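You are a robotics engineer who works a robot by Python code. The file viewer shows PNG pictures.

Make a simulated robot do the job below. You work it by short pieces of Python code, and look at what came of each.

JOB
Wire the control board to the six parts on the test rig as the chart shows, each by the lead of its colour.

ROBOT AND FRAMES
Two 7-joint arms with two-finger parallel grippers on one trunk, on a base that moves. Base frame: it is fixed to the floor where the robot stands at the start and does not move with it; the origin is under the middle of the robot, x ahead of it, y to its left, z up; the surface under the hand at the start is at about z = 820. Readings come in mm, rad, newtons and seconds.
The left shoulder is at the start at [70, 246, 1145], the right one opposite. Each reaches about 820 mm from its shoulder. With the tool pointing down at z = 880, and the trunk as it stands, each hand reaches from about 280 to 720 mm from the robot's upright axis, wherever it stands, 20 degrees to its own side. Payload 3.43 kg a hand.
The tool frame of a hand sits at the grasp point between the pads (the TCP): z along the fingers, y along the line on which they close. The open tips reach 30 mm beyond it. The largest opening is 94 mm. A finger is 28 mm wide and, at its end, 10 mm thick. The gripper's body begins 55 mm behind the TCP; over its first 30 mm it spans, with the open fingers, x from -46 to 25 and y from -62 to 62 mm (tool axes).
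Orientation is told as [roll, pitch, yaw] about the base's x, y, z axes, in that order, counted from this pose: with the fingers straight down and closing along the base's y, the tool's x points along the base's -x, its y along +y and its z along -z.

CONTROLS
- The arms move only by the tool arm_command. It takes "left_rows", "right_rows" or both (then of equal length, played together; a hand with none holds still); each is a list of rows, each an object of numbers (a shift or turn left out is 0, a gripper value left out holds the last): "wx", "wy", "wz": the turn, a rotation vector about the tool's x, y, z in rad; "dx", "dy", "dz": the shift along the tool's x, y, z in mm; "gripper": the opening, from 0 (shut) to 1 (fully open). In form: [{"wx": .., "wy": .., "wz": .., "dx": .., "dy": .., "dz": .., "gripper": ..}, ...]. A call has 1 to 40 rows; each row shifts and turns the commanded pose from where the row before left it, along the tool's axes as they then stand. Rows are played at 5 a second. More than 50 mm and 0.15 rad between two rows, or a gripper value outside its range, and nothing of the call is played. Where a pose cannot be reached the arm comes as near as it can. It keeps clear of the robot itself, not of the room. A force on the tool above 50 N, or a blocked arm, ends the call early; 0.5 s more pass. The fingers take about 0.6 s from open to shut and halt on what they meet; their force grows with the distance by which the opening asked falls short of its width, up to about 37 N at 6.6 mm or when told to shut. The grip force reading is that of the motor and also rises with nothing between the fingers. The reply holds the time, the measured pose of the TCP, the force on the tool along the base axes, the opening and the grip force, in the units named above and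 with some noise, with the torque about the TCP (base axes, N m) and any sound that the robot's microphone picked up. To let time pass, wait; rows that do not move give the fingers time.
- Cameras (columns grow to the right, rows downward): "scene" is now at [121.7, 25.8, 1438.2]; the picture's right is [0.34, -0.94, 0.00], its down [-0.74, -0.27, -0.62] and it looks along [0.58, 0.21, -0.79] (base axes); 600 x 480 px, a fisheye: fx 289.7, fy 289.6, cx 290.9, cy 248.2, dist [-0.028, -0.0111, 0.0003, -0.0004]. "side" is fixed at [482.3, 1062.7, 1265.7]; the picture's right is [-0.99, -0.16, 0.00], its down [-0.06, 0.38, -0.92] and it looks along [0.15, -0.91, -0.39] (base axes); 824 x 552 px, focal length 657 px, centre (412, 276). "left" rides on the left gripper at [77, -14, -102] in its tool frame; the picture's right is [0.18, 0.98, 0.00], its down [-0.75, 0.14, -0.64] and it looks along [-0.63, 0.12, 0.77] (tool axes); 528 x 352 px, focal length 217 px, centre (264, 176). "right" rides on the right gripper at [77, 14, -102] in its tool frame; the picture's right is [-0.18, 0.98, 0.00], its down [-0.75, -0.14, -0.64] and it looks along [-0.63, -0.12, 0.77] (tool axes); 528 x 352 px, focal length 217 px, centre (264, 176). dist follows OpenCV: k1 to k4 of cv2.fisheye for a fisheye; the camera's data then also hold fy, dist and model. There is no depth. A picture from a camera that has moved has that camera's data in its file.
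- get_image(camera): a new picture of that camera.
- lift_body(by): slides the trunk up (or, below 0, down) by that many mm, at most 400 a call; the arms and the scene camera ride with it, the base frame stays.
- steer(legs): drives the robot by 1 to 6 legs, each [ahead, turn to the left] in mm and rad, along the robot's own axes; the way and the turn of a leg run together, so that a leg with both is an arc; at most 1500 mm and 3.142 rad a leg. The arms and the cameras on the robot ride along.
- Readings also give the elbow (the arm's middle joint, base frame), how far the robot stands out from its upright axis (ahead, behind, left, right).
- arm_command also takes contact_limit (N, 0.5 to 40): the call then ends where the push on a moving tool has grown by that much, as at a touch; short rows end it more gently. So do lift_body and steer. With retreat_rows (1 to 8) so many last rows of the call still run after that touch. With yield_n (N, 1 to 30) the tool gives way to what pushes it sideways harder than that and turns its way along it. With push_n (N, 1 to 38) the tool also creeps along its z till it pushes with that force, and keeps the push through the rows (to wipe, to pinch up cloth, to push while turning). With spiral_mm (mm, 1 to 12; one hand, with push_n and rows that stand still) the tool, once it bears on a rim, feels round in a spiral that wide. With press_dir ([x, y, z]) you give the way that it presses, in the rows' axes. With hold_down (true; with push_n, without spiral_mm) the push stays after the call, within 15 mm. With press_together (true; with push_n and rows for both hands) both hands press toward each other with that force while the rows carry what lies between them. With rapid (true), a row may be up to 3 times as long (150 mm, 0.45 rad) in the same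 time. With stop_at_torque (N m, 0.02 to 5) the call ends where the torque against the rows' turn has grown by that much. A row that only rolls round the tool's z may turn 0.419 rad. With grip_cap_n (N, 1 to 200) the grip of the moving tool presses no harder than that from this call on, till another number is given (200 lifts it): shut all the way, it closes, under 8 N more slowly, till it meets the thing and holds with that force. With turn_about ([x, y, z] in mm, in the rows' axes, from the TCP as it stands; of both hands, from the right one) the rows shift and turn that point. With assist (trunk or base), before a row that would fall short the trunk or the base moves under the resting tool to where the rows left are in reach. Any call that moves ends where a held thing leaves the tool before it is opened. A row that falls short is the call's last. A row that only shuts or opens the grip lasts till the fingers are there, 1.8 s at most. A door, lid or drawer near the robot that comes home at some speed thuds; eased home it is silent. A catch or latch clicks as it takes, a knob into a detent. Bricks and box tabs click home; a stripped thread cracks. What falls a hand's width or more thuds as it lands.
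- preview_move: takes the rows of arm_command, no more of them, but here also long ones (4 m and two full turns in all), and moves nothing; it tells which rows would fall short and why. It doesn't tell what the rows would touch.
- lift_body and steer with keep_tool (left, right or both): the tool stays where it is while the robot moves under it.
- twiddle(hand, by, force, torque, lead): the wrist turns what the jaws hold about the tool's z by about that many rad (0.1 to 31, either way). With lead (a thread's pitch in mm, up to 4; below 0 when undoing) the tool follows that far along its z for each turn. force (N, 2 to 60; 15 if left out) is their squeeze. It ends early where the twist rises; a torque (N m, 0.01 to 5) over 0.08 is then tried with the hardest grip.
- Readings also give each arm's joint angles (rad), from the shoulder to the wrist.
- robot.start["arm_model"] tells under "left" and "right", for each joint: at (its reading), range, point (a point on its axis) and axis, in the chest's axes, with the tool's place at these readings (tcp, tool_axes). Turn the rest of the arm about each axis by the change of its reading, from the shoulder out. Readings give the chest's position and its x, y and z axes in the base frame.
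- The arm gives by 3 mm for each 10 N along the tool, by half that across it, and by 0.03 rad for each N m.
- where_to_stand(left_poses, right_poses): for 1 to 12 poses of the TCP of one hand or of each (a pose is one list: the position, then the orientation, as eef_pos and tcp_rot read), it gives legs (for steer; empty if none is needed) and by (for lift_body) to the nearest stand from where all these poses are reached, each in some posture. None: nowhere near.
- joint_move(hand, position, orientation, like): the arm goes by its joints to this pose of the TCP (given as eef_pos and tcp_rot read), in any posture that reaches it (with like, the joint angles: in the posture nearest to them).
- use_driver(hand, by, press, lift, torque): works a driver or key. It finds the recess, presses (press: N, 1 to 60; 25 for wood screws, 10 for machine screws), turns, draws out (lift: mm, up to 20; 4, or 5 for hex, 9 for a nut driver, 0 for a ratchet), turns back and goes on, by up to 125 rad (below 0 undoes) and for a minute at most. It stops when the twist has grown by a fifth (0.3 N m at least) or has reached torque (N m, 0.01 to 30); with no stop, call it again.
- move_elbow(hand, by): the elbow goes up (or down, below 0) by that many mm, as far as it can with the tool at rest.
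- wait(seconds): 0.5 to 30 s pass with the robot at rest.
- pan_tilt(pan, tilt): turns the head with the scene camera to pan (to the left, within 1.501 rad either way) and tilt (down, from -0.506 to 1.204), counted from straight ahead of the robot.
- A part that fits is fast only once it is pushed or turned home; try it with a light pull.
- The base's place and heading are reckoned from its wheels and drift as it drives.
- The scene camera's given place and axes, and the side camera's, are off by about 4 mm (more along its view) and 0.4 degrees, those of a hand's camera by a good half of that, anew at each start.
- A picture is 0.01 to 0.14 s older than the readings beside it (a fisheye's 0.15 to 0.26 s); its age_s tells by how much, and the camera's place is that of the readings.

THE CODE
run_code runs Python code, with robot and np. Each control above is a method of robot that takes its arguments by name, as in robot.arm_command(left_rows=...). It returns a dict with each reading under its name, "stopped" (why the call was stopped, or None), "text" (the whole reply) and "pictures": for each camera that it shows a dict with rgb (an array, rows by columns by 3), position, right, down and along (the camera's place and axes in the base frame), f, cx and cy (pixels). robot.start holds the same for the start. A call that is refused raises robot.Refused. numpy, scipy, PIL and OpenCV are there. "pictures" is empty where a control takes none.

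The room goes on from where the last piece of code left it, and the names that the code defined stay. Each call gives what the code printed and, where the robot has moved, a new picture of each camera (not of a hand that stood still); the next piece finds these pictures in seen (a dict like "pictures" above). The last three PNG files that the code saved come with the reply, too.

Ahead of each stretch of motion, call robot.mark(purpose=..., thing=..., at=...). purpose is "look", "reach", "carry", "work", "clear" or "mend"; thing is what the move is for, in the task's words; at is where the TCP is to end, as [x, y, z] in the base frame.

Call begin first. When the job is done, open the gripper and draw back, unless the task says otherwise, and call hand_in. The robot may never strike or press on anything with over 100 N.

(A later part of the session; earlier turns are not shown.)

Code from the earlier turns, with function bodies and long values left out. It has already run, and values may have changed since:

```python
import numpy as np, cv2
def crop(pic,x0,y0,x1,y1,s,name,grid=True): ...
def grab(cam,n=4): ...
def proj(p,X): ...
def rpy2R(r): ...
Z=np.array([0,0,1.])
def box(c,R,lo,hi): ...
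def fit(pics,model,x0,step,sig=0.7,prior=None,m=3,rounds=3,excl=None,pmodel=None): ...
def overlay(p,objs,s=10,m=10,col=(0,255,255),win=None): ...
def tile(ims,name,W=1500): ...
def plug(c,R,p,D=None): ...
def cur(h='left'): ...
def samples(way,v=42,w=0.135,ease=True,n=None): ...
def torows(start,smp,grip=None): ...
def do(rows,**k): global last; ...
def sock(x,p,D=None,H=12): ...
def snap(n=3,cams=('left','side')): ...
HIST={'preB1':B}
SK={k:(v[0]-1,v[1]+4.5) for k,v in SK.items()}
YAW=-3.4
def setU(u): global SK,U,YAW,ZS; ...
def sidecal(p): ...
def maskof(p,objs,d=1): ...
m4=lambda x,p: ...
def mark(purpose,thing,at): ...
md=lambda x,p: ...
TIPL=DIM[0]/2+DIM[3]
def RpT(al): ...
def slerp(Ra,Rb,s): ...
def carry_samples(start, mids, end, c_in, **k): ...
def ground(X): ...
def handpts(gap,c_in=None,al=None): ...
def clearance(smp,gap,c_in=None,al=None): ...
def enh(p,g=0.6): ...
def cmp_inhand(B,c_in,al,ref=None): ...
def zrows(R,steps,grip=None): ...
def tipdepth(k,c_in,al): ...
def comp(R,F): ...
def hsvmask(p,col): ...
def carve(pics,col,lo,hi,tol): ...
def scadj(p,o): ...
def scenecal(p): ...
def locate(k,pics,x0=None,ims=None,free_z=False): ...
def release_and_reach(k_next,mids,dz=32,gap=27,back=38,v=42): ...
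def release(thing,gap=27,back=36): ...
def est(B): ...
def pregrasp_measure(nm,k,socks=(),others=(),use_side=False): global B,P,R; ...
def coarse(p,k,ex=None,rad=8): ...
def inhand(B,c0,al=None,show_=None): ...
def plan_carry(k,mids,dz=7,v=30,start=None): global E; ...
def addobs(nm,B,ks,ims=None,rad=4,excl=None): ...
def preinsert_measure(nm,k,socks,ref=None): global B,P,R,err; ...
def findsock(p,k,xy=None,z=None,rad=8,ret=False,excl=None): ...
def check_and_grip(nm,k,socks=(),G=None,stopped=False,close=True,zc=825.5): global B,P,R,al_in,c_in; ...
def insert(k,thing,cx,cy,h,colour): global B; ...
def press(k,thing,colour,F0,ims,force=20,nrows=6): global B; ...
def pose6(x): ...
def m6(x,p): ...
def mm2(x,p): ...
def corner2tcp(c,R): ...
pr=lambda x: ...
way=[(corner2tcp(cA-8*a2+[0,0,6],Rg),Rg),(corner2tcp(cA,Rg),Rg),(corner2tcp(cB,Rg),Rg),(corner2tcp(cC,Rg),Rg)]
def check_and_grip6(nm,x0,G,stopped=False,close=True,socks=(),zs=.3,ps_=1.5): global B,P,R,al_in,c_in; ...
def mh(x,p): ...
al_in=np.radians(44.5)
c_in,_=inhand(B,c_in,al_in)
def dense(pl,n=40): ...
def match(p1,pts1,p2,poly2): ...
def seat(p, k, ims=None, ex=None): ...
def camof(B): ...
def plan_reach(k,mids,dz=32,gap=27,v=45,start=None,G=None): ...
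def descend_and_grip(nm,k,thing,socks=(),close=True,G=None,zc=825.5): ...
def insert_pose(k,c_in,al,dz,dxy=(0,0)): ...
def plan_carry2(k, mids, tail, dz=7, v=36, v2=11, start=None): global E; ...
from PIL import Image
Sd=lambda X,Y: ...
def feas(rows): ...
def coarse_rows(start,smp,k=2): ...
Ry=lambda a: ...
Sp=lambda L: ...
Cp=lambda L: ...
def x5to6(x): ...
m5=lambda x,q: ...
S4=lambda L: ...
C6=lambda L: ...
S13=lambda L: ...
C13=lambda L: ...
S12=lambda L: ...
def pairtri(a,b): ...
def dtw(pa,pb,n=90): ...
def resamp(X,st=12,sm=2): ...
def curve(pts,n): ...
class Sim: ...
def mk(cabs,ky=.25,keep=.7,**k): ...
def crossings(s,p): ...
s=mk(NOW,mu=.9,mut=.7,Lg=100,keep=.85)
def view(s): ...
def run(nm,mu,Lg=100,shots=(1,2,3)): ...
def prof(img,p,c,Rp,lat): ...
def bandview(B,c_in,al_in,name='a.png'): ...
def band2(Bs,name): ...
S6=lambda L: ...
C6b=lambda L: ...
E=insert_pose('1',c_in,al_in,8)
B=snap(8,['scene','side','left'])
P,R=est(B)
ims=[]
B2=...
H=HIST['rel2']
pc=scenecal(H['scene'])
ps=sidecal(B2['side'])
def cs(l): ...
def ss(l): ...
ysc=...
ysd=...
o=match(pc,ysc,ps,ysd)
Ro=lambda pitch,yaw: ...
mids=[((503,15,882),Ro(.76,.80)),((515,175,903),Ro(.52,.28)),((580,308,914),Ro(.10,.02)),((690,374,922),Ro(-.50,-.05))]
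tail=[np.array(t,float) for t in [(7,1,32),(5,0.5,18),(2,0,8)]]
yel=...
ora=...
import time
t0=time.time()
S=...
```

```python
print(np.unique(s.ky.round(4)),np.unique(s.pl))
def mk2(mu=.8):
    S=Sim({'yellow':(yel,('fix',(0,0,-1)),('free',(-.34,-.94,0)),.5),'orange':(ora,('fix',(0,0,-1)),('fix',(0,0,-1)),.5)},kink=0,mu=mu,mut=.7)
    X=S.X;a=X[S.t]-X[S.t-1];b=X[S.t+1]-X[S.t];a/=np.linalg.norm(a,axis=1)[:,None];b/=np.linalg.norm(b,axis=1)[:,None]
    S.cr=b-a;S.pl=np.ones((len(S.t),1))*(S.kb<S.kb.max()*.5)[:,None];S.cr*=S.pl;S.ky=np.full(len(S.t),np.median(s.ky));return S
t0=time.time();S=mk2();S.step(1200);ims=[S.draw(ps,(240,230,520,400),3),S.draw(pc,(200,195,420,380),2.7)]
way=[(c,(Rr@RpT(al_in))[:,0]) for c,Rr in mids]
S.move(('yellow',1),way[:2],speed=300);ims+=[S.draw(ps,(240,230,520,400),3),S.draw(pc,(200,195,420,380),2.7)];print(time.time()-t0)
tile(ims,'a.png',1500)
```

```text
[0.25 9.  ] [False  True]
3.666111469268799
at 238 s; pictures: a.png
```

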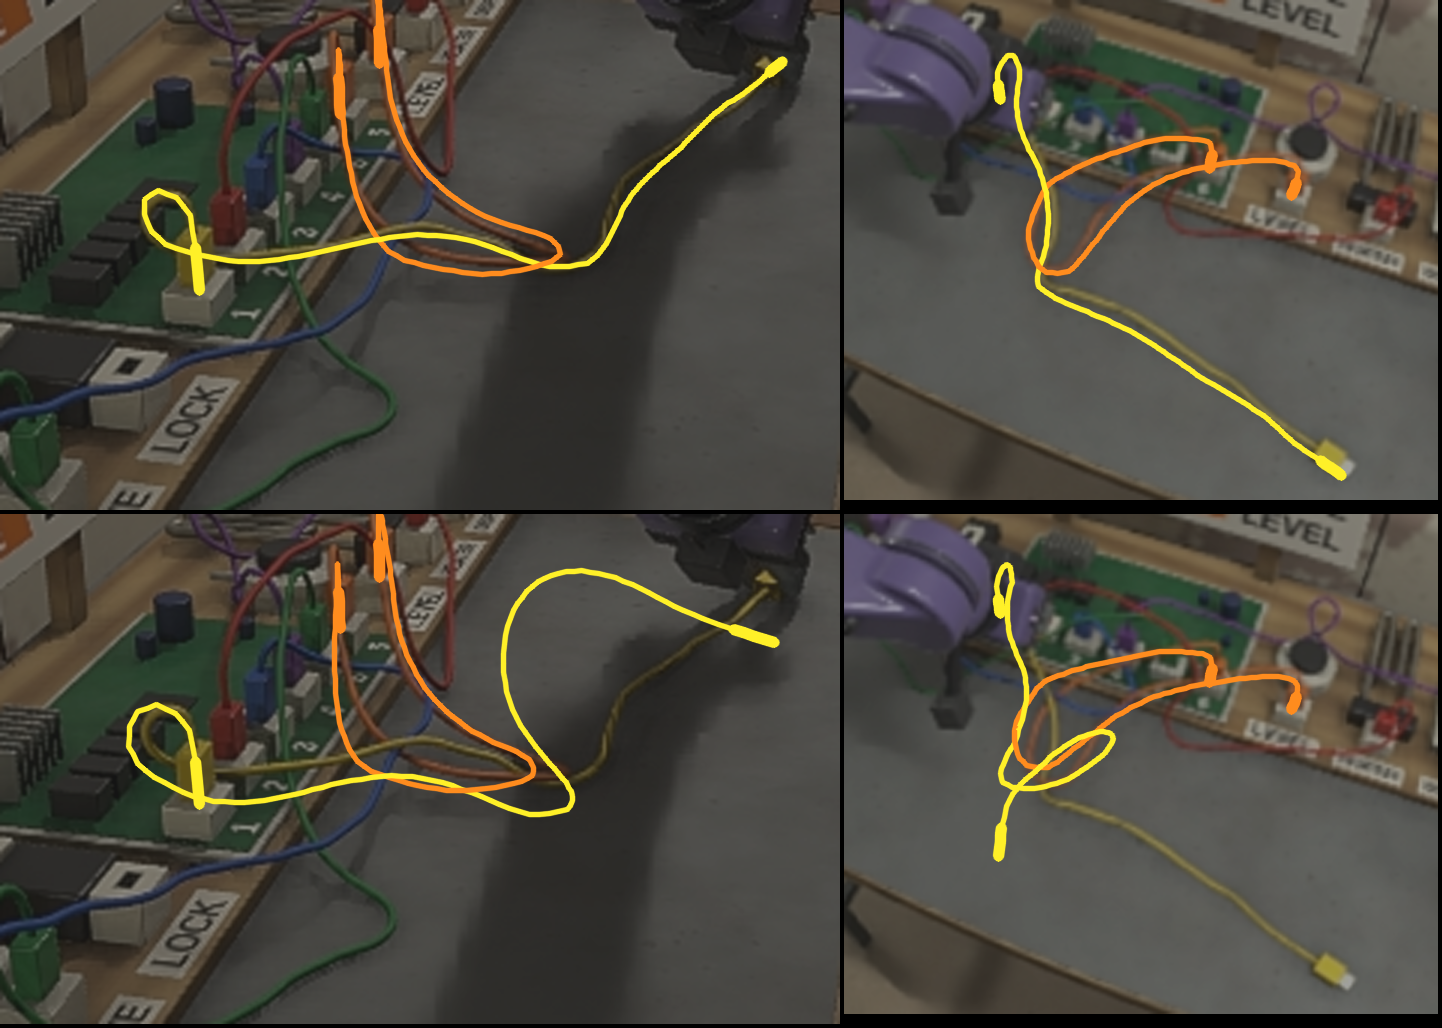

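```python
ce=E[0]+E[1]@c_in;ims=[]
dr=lambda S:[S.draw(ps,(220,200,500,400),2.6),S.draw(pc,(200,175,400,340),3.1)]
S.move(('yellow',1),way[2:3],speed=300);ims+=dr(S)
S.move(('yellow',1),way[3:]+[(ce+tail[0],-Z)],speed=250);ims+=dr(S)
def ten(S):
    l=np.linalg.norm(S.X[S.seg[:,0]]-S.X[S.seg[:,1]],axis=1)/S.l0;return l[:61].mean(),l[61:].mean()
print(ten(S))
S.move(('yellow',1),[(ce,-Z),(ce-[0,0,18],-Z)],speed=150);S.step(800);ims+=dr(S);print(ten(S))
print(S.X[S.idx['yellow']][::-1][:16].round())
tile(ims,'a.png',1400)
```

```text
(np.float64(1.0000936087560603), np.float64(1.0000163697999624))
(np.float64(0.999947956942872), np.float64(1.0000250184669823))
[[762. 372. 835.]
 [762. 372. 846.]
 [762. 372. 857.]
 [757. 369. 872.]
 [754. 366. 881.]
 [748. 362. 889.]
 [742. 358. 895.]
 [735. 354. 902.]
 [729. 349. 908.]
 [722. 344. 913.]
 [715. 338. 917.]
 [708. 332. 921.]
 [700. 326. 923.]
 [692. 319. 924.]
 [684. 313. 924.]
 [676. 307. 923.]]
at 238 s; pictures: a.png
```

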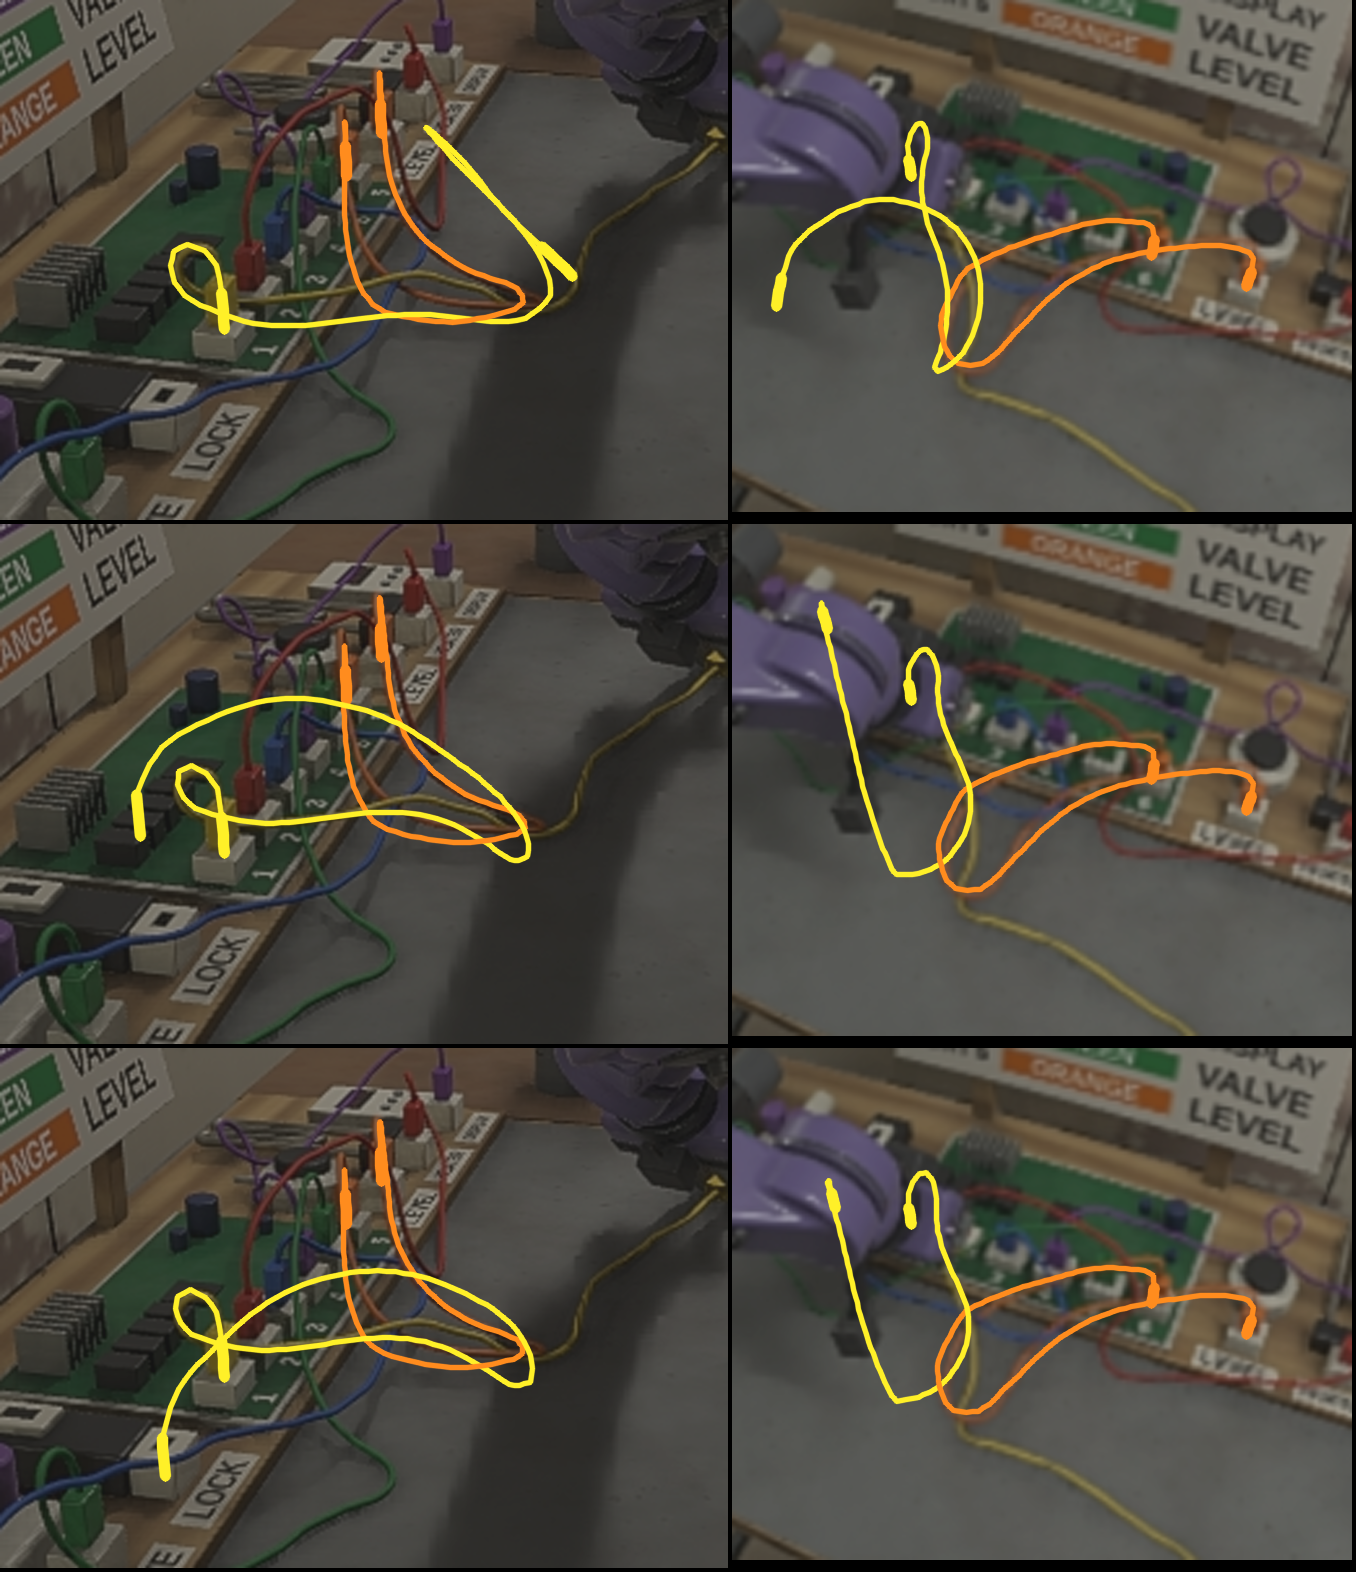

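```python
rows=plan_carry2('LOCK',mids,tail,dz=7,v=38)
ok,t=feas(rows)
if ok and len(rows)<=40:
    mark('carry','yellow lead to LOCK',E[0]);r=do(rows)
    preinsert_measure('iLOCK','LOCK',['LOCK','1'])
    Image.fromarray(cv2.resize(B['left']['rgb'],None,fx=3,fy=3,interpolation=cv2.INTER_CUBIC)).save('b.png')
    crop(B['side'],220,220,460,420,7,'c.png')
```

```text
fing [9, 28, 40, 48, 55, 61, 66, 71, 75, 79, 82, 85, 88, 91, 91, 90, 89, 88, 77, 59, 48, 38, 30, 24, 21]
  body [41, 62, 76, 86, 95, 104, 113, 122, 131, 140, 149, 158, 167, 176, 175, 170, 165, 157, 148, 141, 138, 128, 117, 109, 106]
  cam [147, 167, 180, 188, 195, 202, 208, 213, 217, 220, 221, 220, 217, 211, 199, 184, 166, 147, 130, 119, 114, 104, 94, 86, 82]
  plug [7, 26, 37, 44, 51, 56, 60, 62, 65, 67, 68, 68, 69, 70, 71, 72, 73, 74, 56, 39, 38, 28, 18, 10, 6]
25 every row is in reach [736.58 373.58 902.69] [761.75 372.22 883.56]
t 243.7 stop None pos [735.3, 373.9, 904.3] rot [0.002, -0.668, -0.056] F [-0.6, -0.7, -0.2] T [-0.03, 0.0, 0.03] gap 16.7 37.0 q [1.752, 1.377, 1.129, 1.939, -1.854, -0.885, 0.979]
  | ["left joints allow a turn about the tool's z of: [4.014, -1.92]"]
 obs LOCK [ 0.11 -0.67] 15.5
 obs 1 [-1.09  0.69] 13.6
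 hp [-0.84  0.59  0.57 -4.22  0.41  1.24] L [-1.66  3.26  0.29] ZS 853.72
 tip-hole [-2.25  0.79  9.24] tilt deg [-1.5  -0.08] yaw err 0.03517766922430665
at 244 s; pictures: scene, left, side, a.png, b.png, c.png
```

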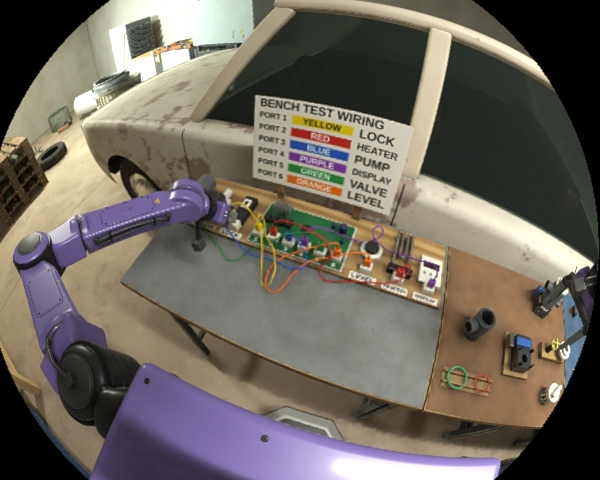

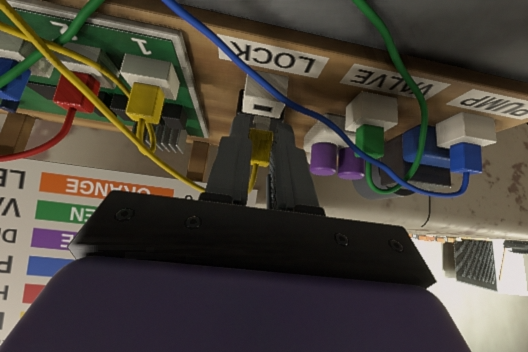

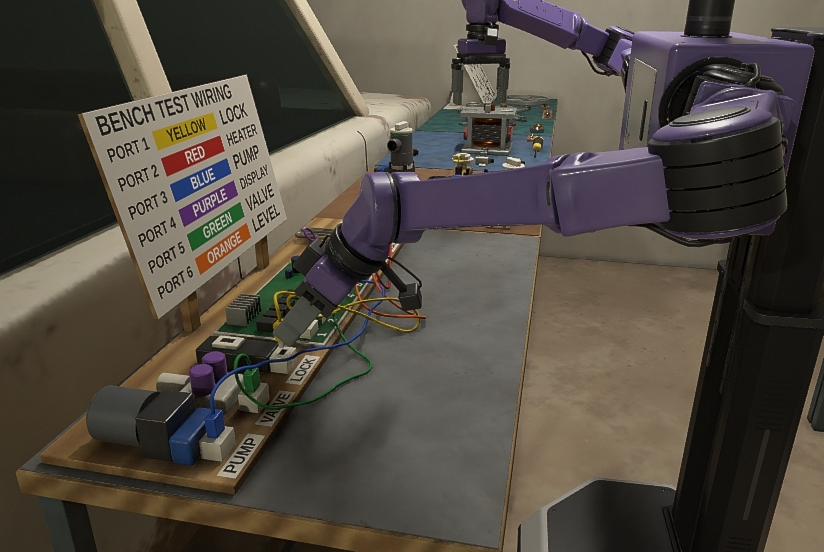

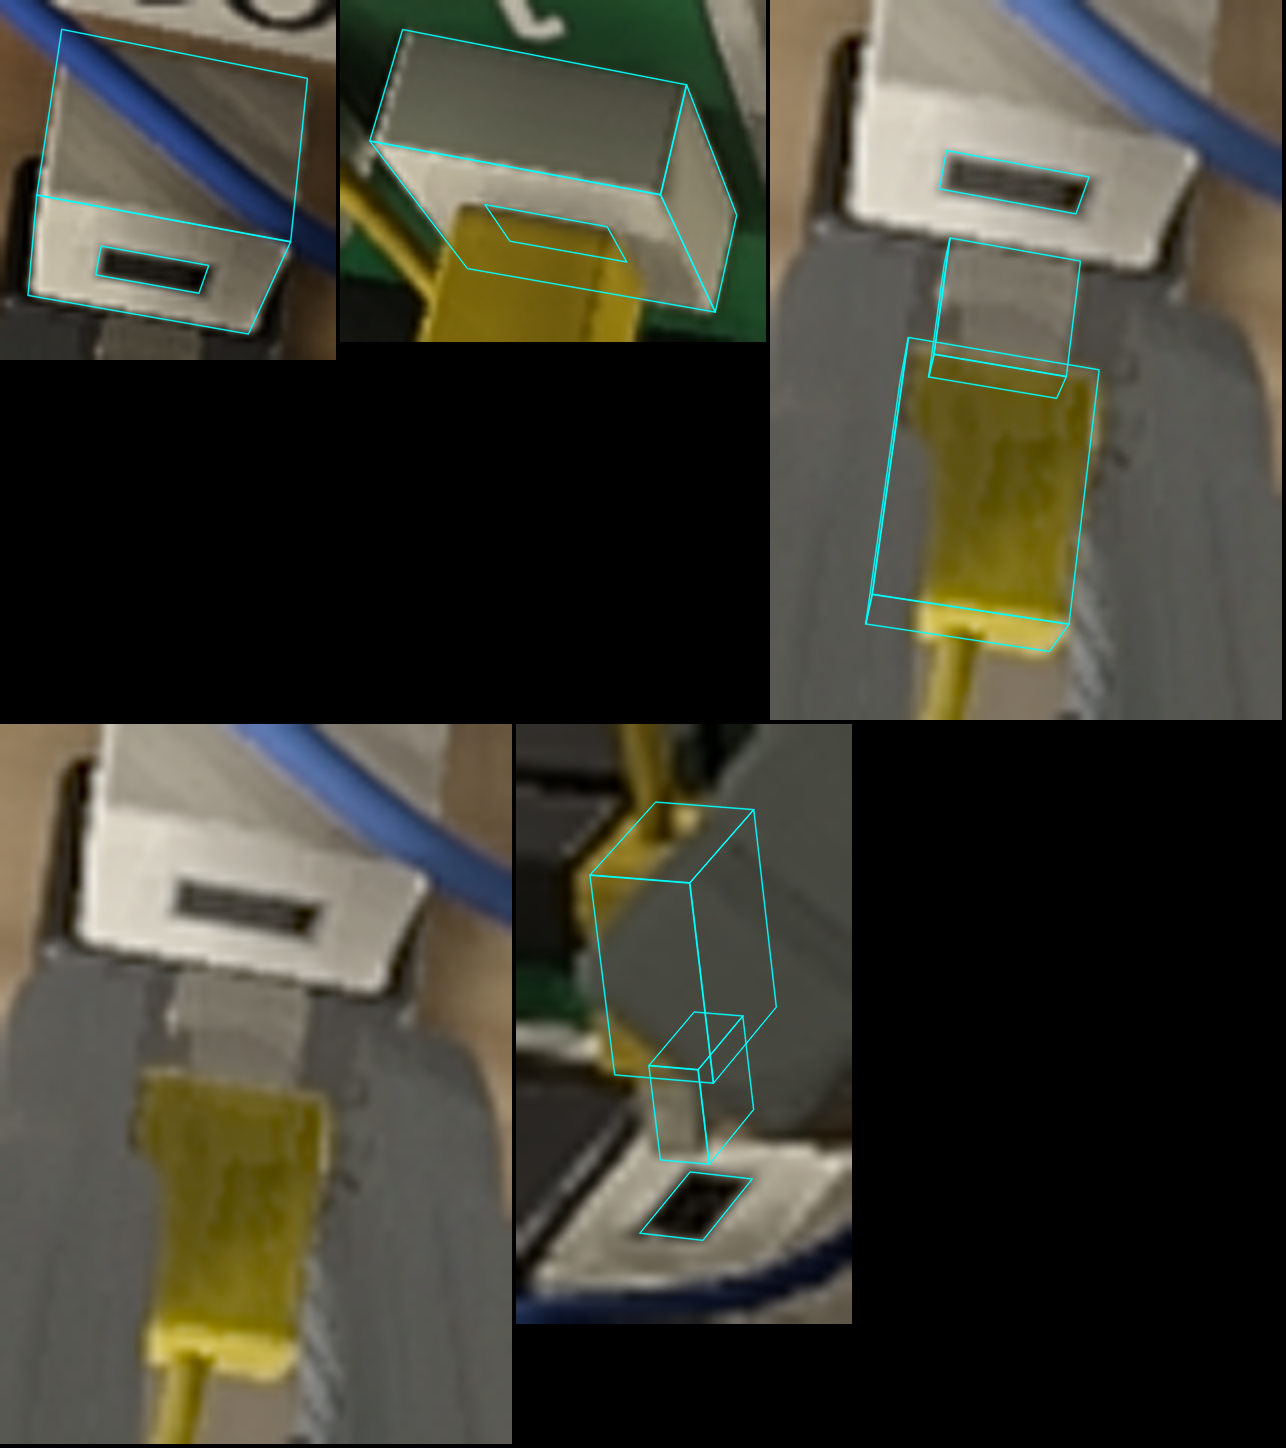

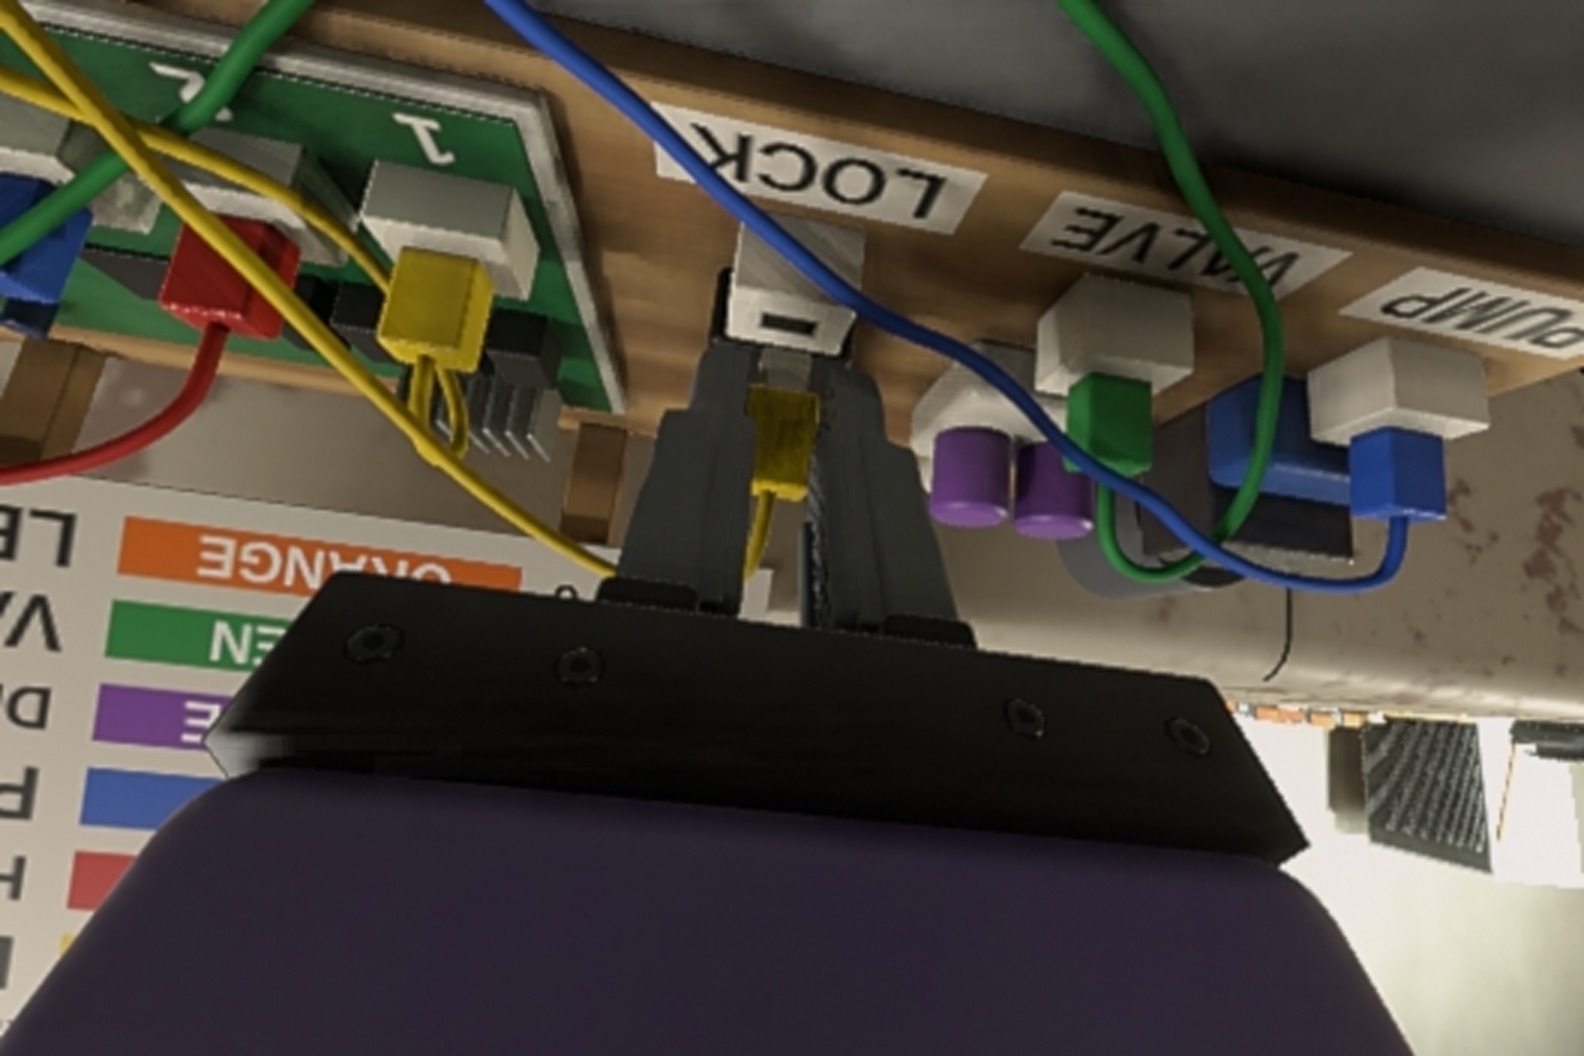

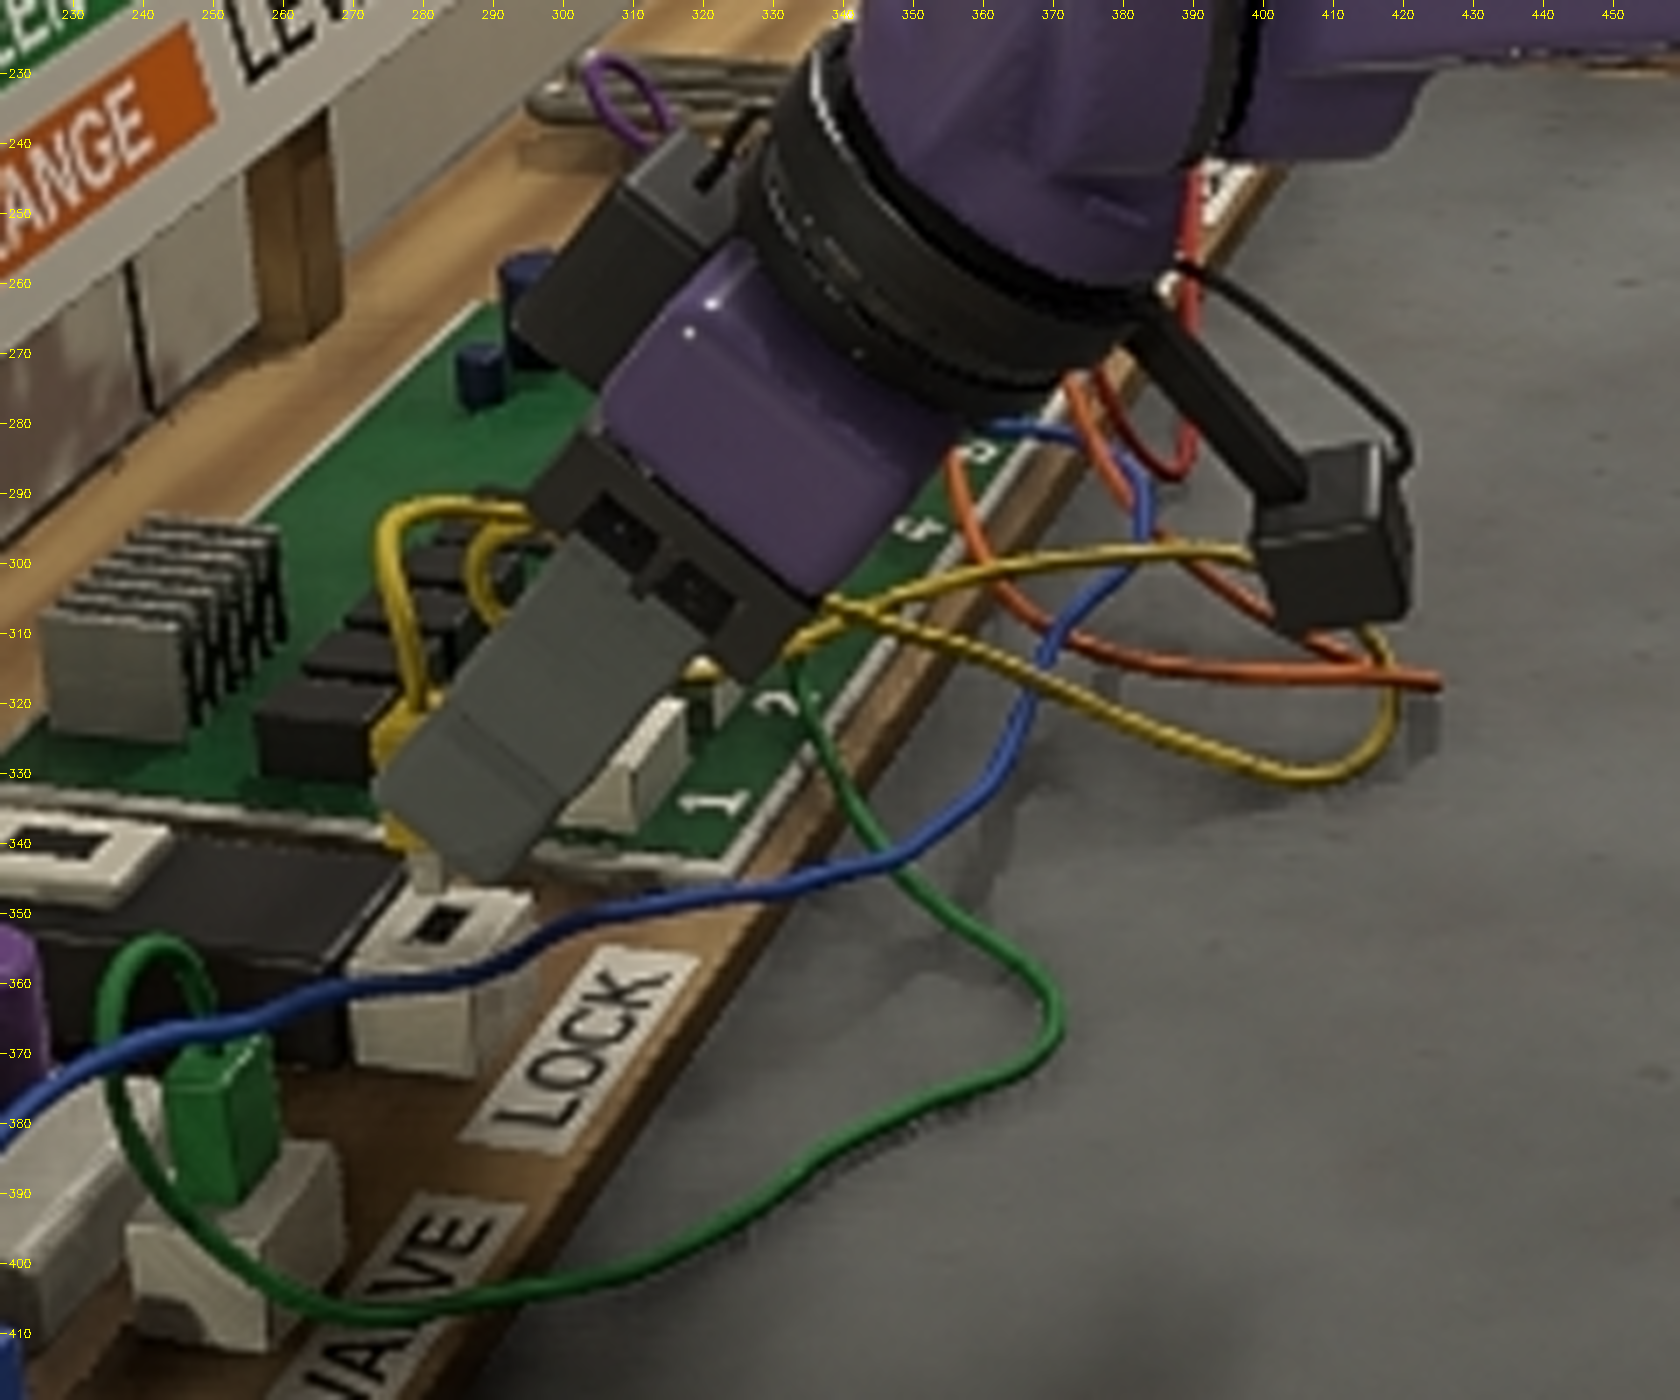

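```python
def sidecheck(nm,k,Pp,Rr,c,al,ims):
    ps=sidecal(HIST[nm]['side']);Rp=Rr@RpT(al)
    def mh(x,p):return sock([SK[k][0]+x[0],SK[k][1],ZS+x[1],YAW],p)
    xh,sd,e=fit([ps],mh,[0,0],[1,1],0.6,m=2)
    def mp(x,p):
        d=np.array([x[0],0,x[1]]);return plug(Pp+Rr@c+d,Rp,p)+[box(Pp+d,Rr,[-14,8.4,0],[14,18.6,30]),box(Pp+d,Rr,[-16,8.4,-55],[16.5,26,3])]
    xp,sd2,e2=fit([ps],mp,[0,0],[1,1],0.6,m=2)
    print(nm,'hole',xh,round(e,1),'plug',xp,round(e2,1),'side tip-hole x',round((Pp+Rr@c+Rp[:,0]*TIPL)[0]-SK[k][0]+xp[0]-xh[0],2))
    u=proj(ps,np.array([*SK[k],ZS]))[0].astype(int);win=(u[0]-16,u[1]-38,u[0]+22,u[1]+14)
    ims.append(overlay(enh(ps),mp(xp,ps)+mh(xh,ps)[:1],16,win=win));ims.append(cv2.resize(enh(ps)['rgb'][win[1]:win[3],win[0]:win[2]],None,fx=16,fy=16,interpolation=cv2.INTER_CUBIC))
HIST['iLOCK']['side']=grab('side',12)
ims=[];sidecheck('iLOCK','LOCK',P,R,c_in,al_in,ims)
tile(ims,'a.png',1900)
print('reading-based',(lambda P_,R_:P_+R_@c_in+(R_@RpT(al_in))[:,0]*TIPL-[*SK['LOCK'],ZS])(*est(B)))
```

```text
iLOCK hole [ 0.05 -0.07] 16.3 plug [ 7.   -7.57] 11.7 side tip-hole x 4.7
reading-based [-1.39  0.35  8.67]
at 244 s; pictures: a.png
```

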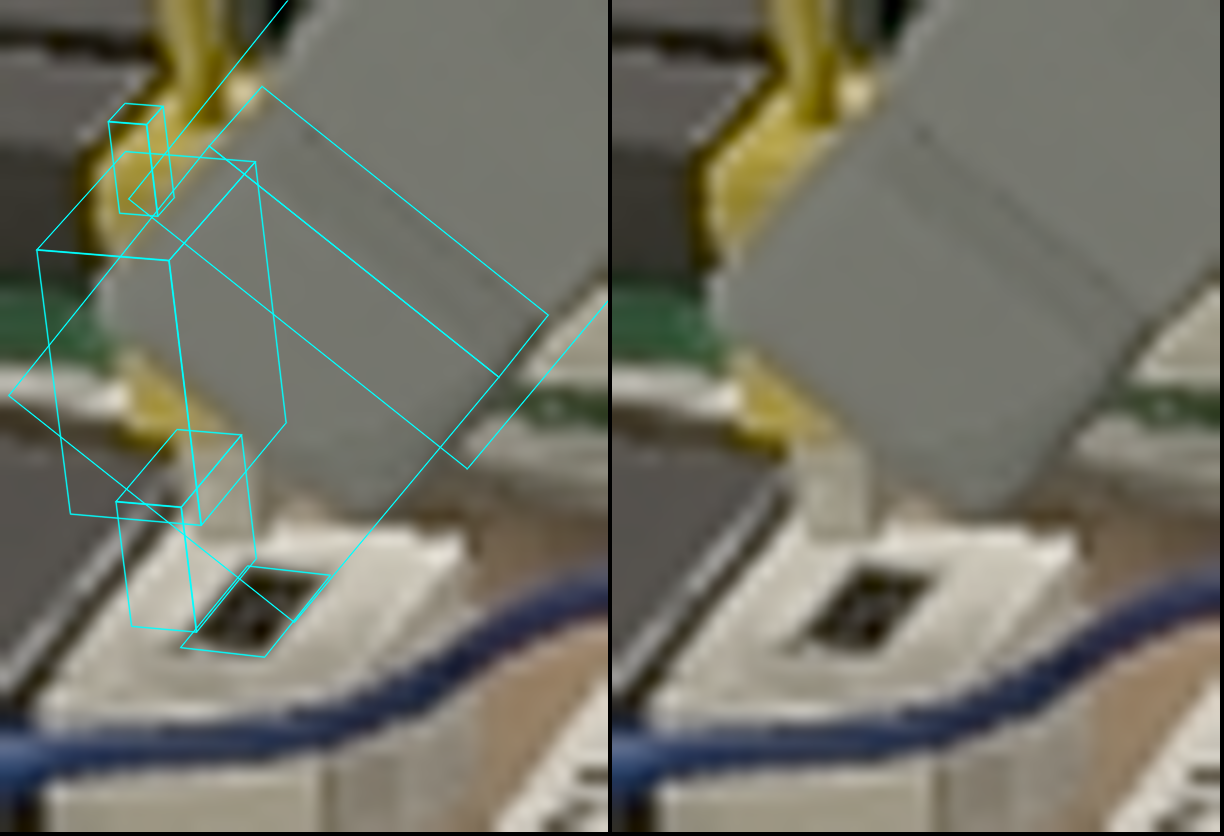

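```python
ok=insert('LOCK','yellow lead to LOCK',1.3+0.05,-0.7,8.7,'yellow');print(ok)
```

```text
t 245.5 stop None pos [736.4, 373.8, 891.9] rot [0.001, -0.672, -0.057] F [0.1, -0.8, 3.6] T [0.02, -0.05, 0.0] gap 16.7 36.8 q [1.731, 1.363, 1.114, 1.923, -1.897, -0.846, 0.997]
  | ["left joints allow a turn about the tool's z of: [4.014, -1.92]"]
 depth 3.7 dF [ 0.7 -0.1  3.8]
t 247.0 stop None pos [735.3, 373.5, 885.0] rot [0.002, -0.687, -0.053] F [-2.8, 1.5, 15.7] T [-0.02, -0.32, 0.02] gap 16.7 36.5 q [1.712, 1.354, 1.101, 1.915, -1.953, -0.808, 1.025]
  | ["left joints allow a turn about the tool's z of: [5.236, -1.92]", 'heard: snap']
 tip [ -0.47   0.15 -10.2 ]
t 248.2 stop None pos [735.8, 373.3, 885.1] rot [0.001, -0.666, -0.055] F [-2.4, -0.7, -1.5] T [-0.03, 0.09, -0.04] gap 16.7 36.7 q [1.726, 1.351, 1.1, 1.915, -1.909, -0.834, 1.005]
  | ["left joints allow a turn about the tool's z of: [4.014, -1.92]"]
 tip [ -0.85  -0.1  -10.62] dF [-2.1  -0.35 -1.4 ]
True
at 248 s; pictures: scene, left, side, a.png
```

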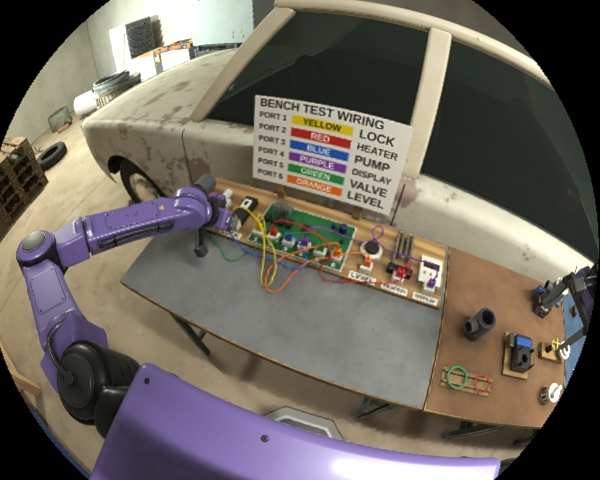

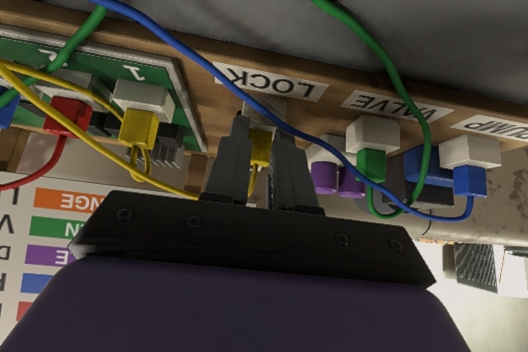

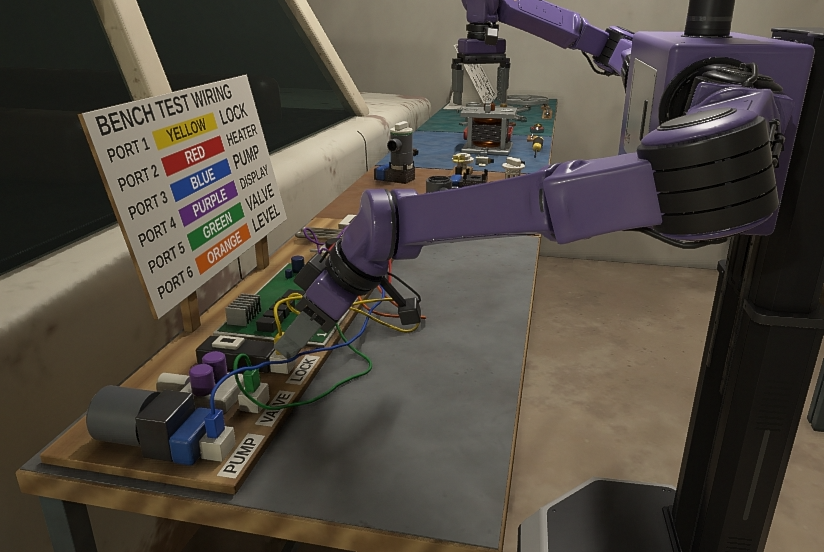

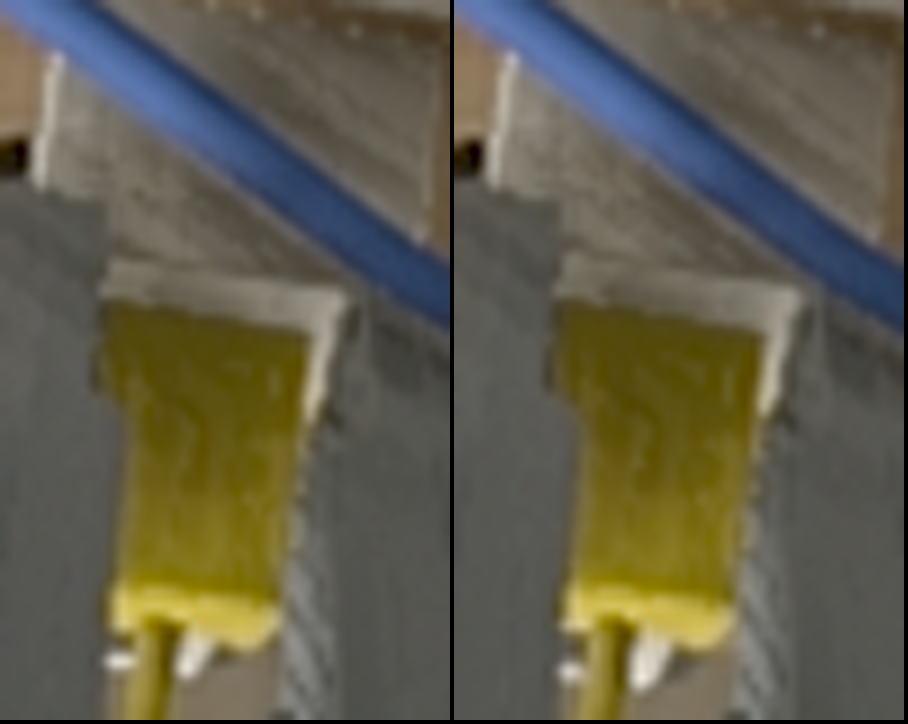

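```python
P,R=cur();M=P-R[:,2]*36+[0,0,4]
for Fp in [(655,385,1005),(670,385,1010),(680,385,1010)]:
    s1=samples([(P,R),(M,R)],v=20,ease=(True,False));s2=samples([(M,R),(np.array(Fp,float),R)],v=32,ease=(False,True))
    rows=[{'gripper':27/94}]+torows((P,R),s1+s2);n1=1+len(s1)
    for i,rw in enumerate(rows):
        if i>n1:rw['gripper']=min(1.,27/94+(i-n1)*.3)
    ok,t=feas(rows);print(Fp,len(rows),t)
    if ok:break
print([round(rw.get('gripper',-1),2) for rw in rows],[np.round(a[0]) for a in s1+s2])
if ok:
    mark('clear','yellow lead at LOCK',Fp);r=do(rows)
    B=snap(10,['scene','side','left','right']);HIST['end']=B
    Image.fromarray(cv2.resize(B['left']['rgb'],None,fx=3.5,fy=3.5,interpolation=cv2.INTER_CUBIC)).save('a.png')
    crop(B['side'],170,180,450,480,6,'b.png')
    crop(B['scene'],180,165,450,315,7,'c.png')
```

```text
(655, 385, 1005) 9 every row is in reach
[0.29, -1, -1, -1, -1, 0.59, 0.89, 1.0, 1.0] [array([732., 373., 890.]), array([724., 374., 902.]), array([714., 374., 917.]), array([699., 377., 939.]), array([685., 380., 960.]), array([671., 382., 981.]), array([660., 384., 998.]), array([ 655.,  385., 1005.])]
t 250.9 stop None pos [655.8, 385.3, 1005.2] rot [0.001, -0.669, -0.054] F [0.1, 0.2, 0.3] T [0.02, 0.04, 0.0] gap 94.1 0.1 q [1.962, 1.71, 1.255, 2.248, -1.557, -1.262, 0.911]
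  | ["left joints allow a turn about the tool's z of: [3.84, -2.094]"]
at 251 s; pictures: scene, left, side, a.png, b.png, c.png
```

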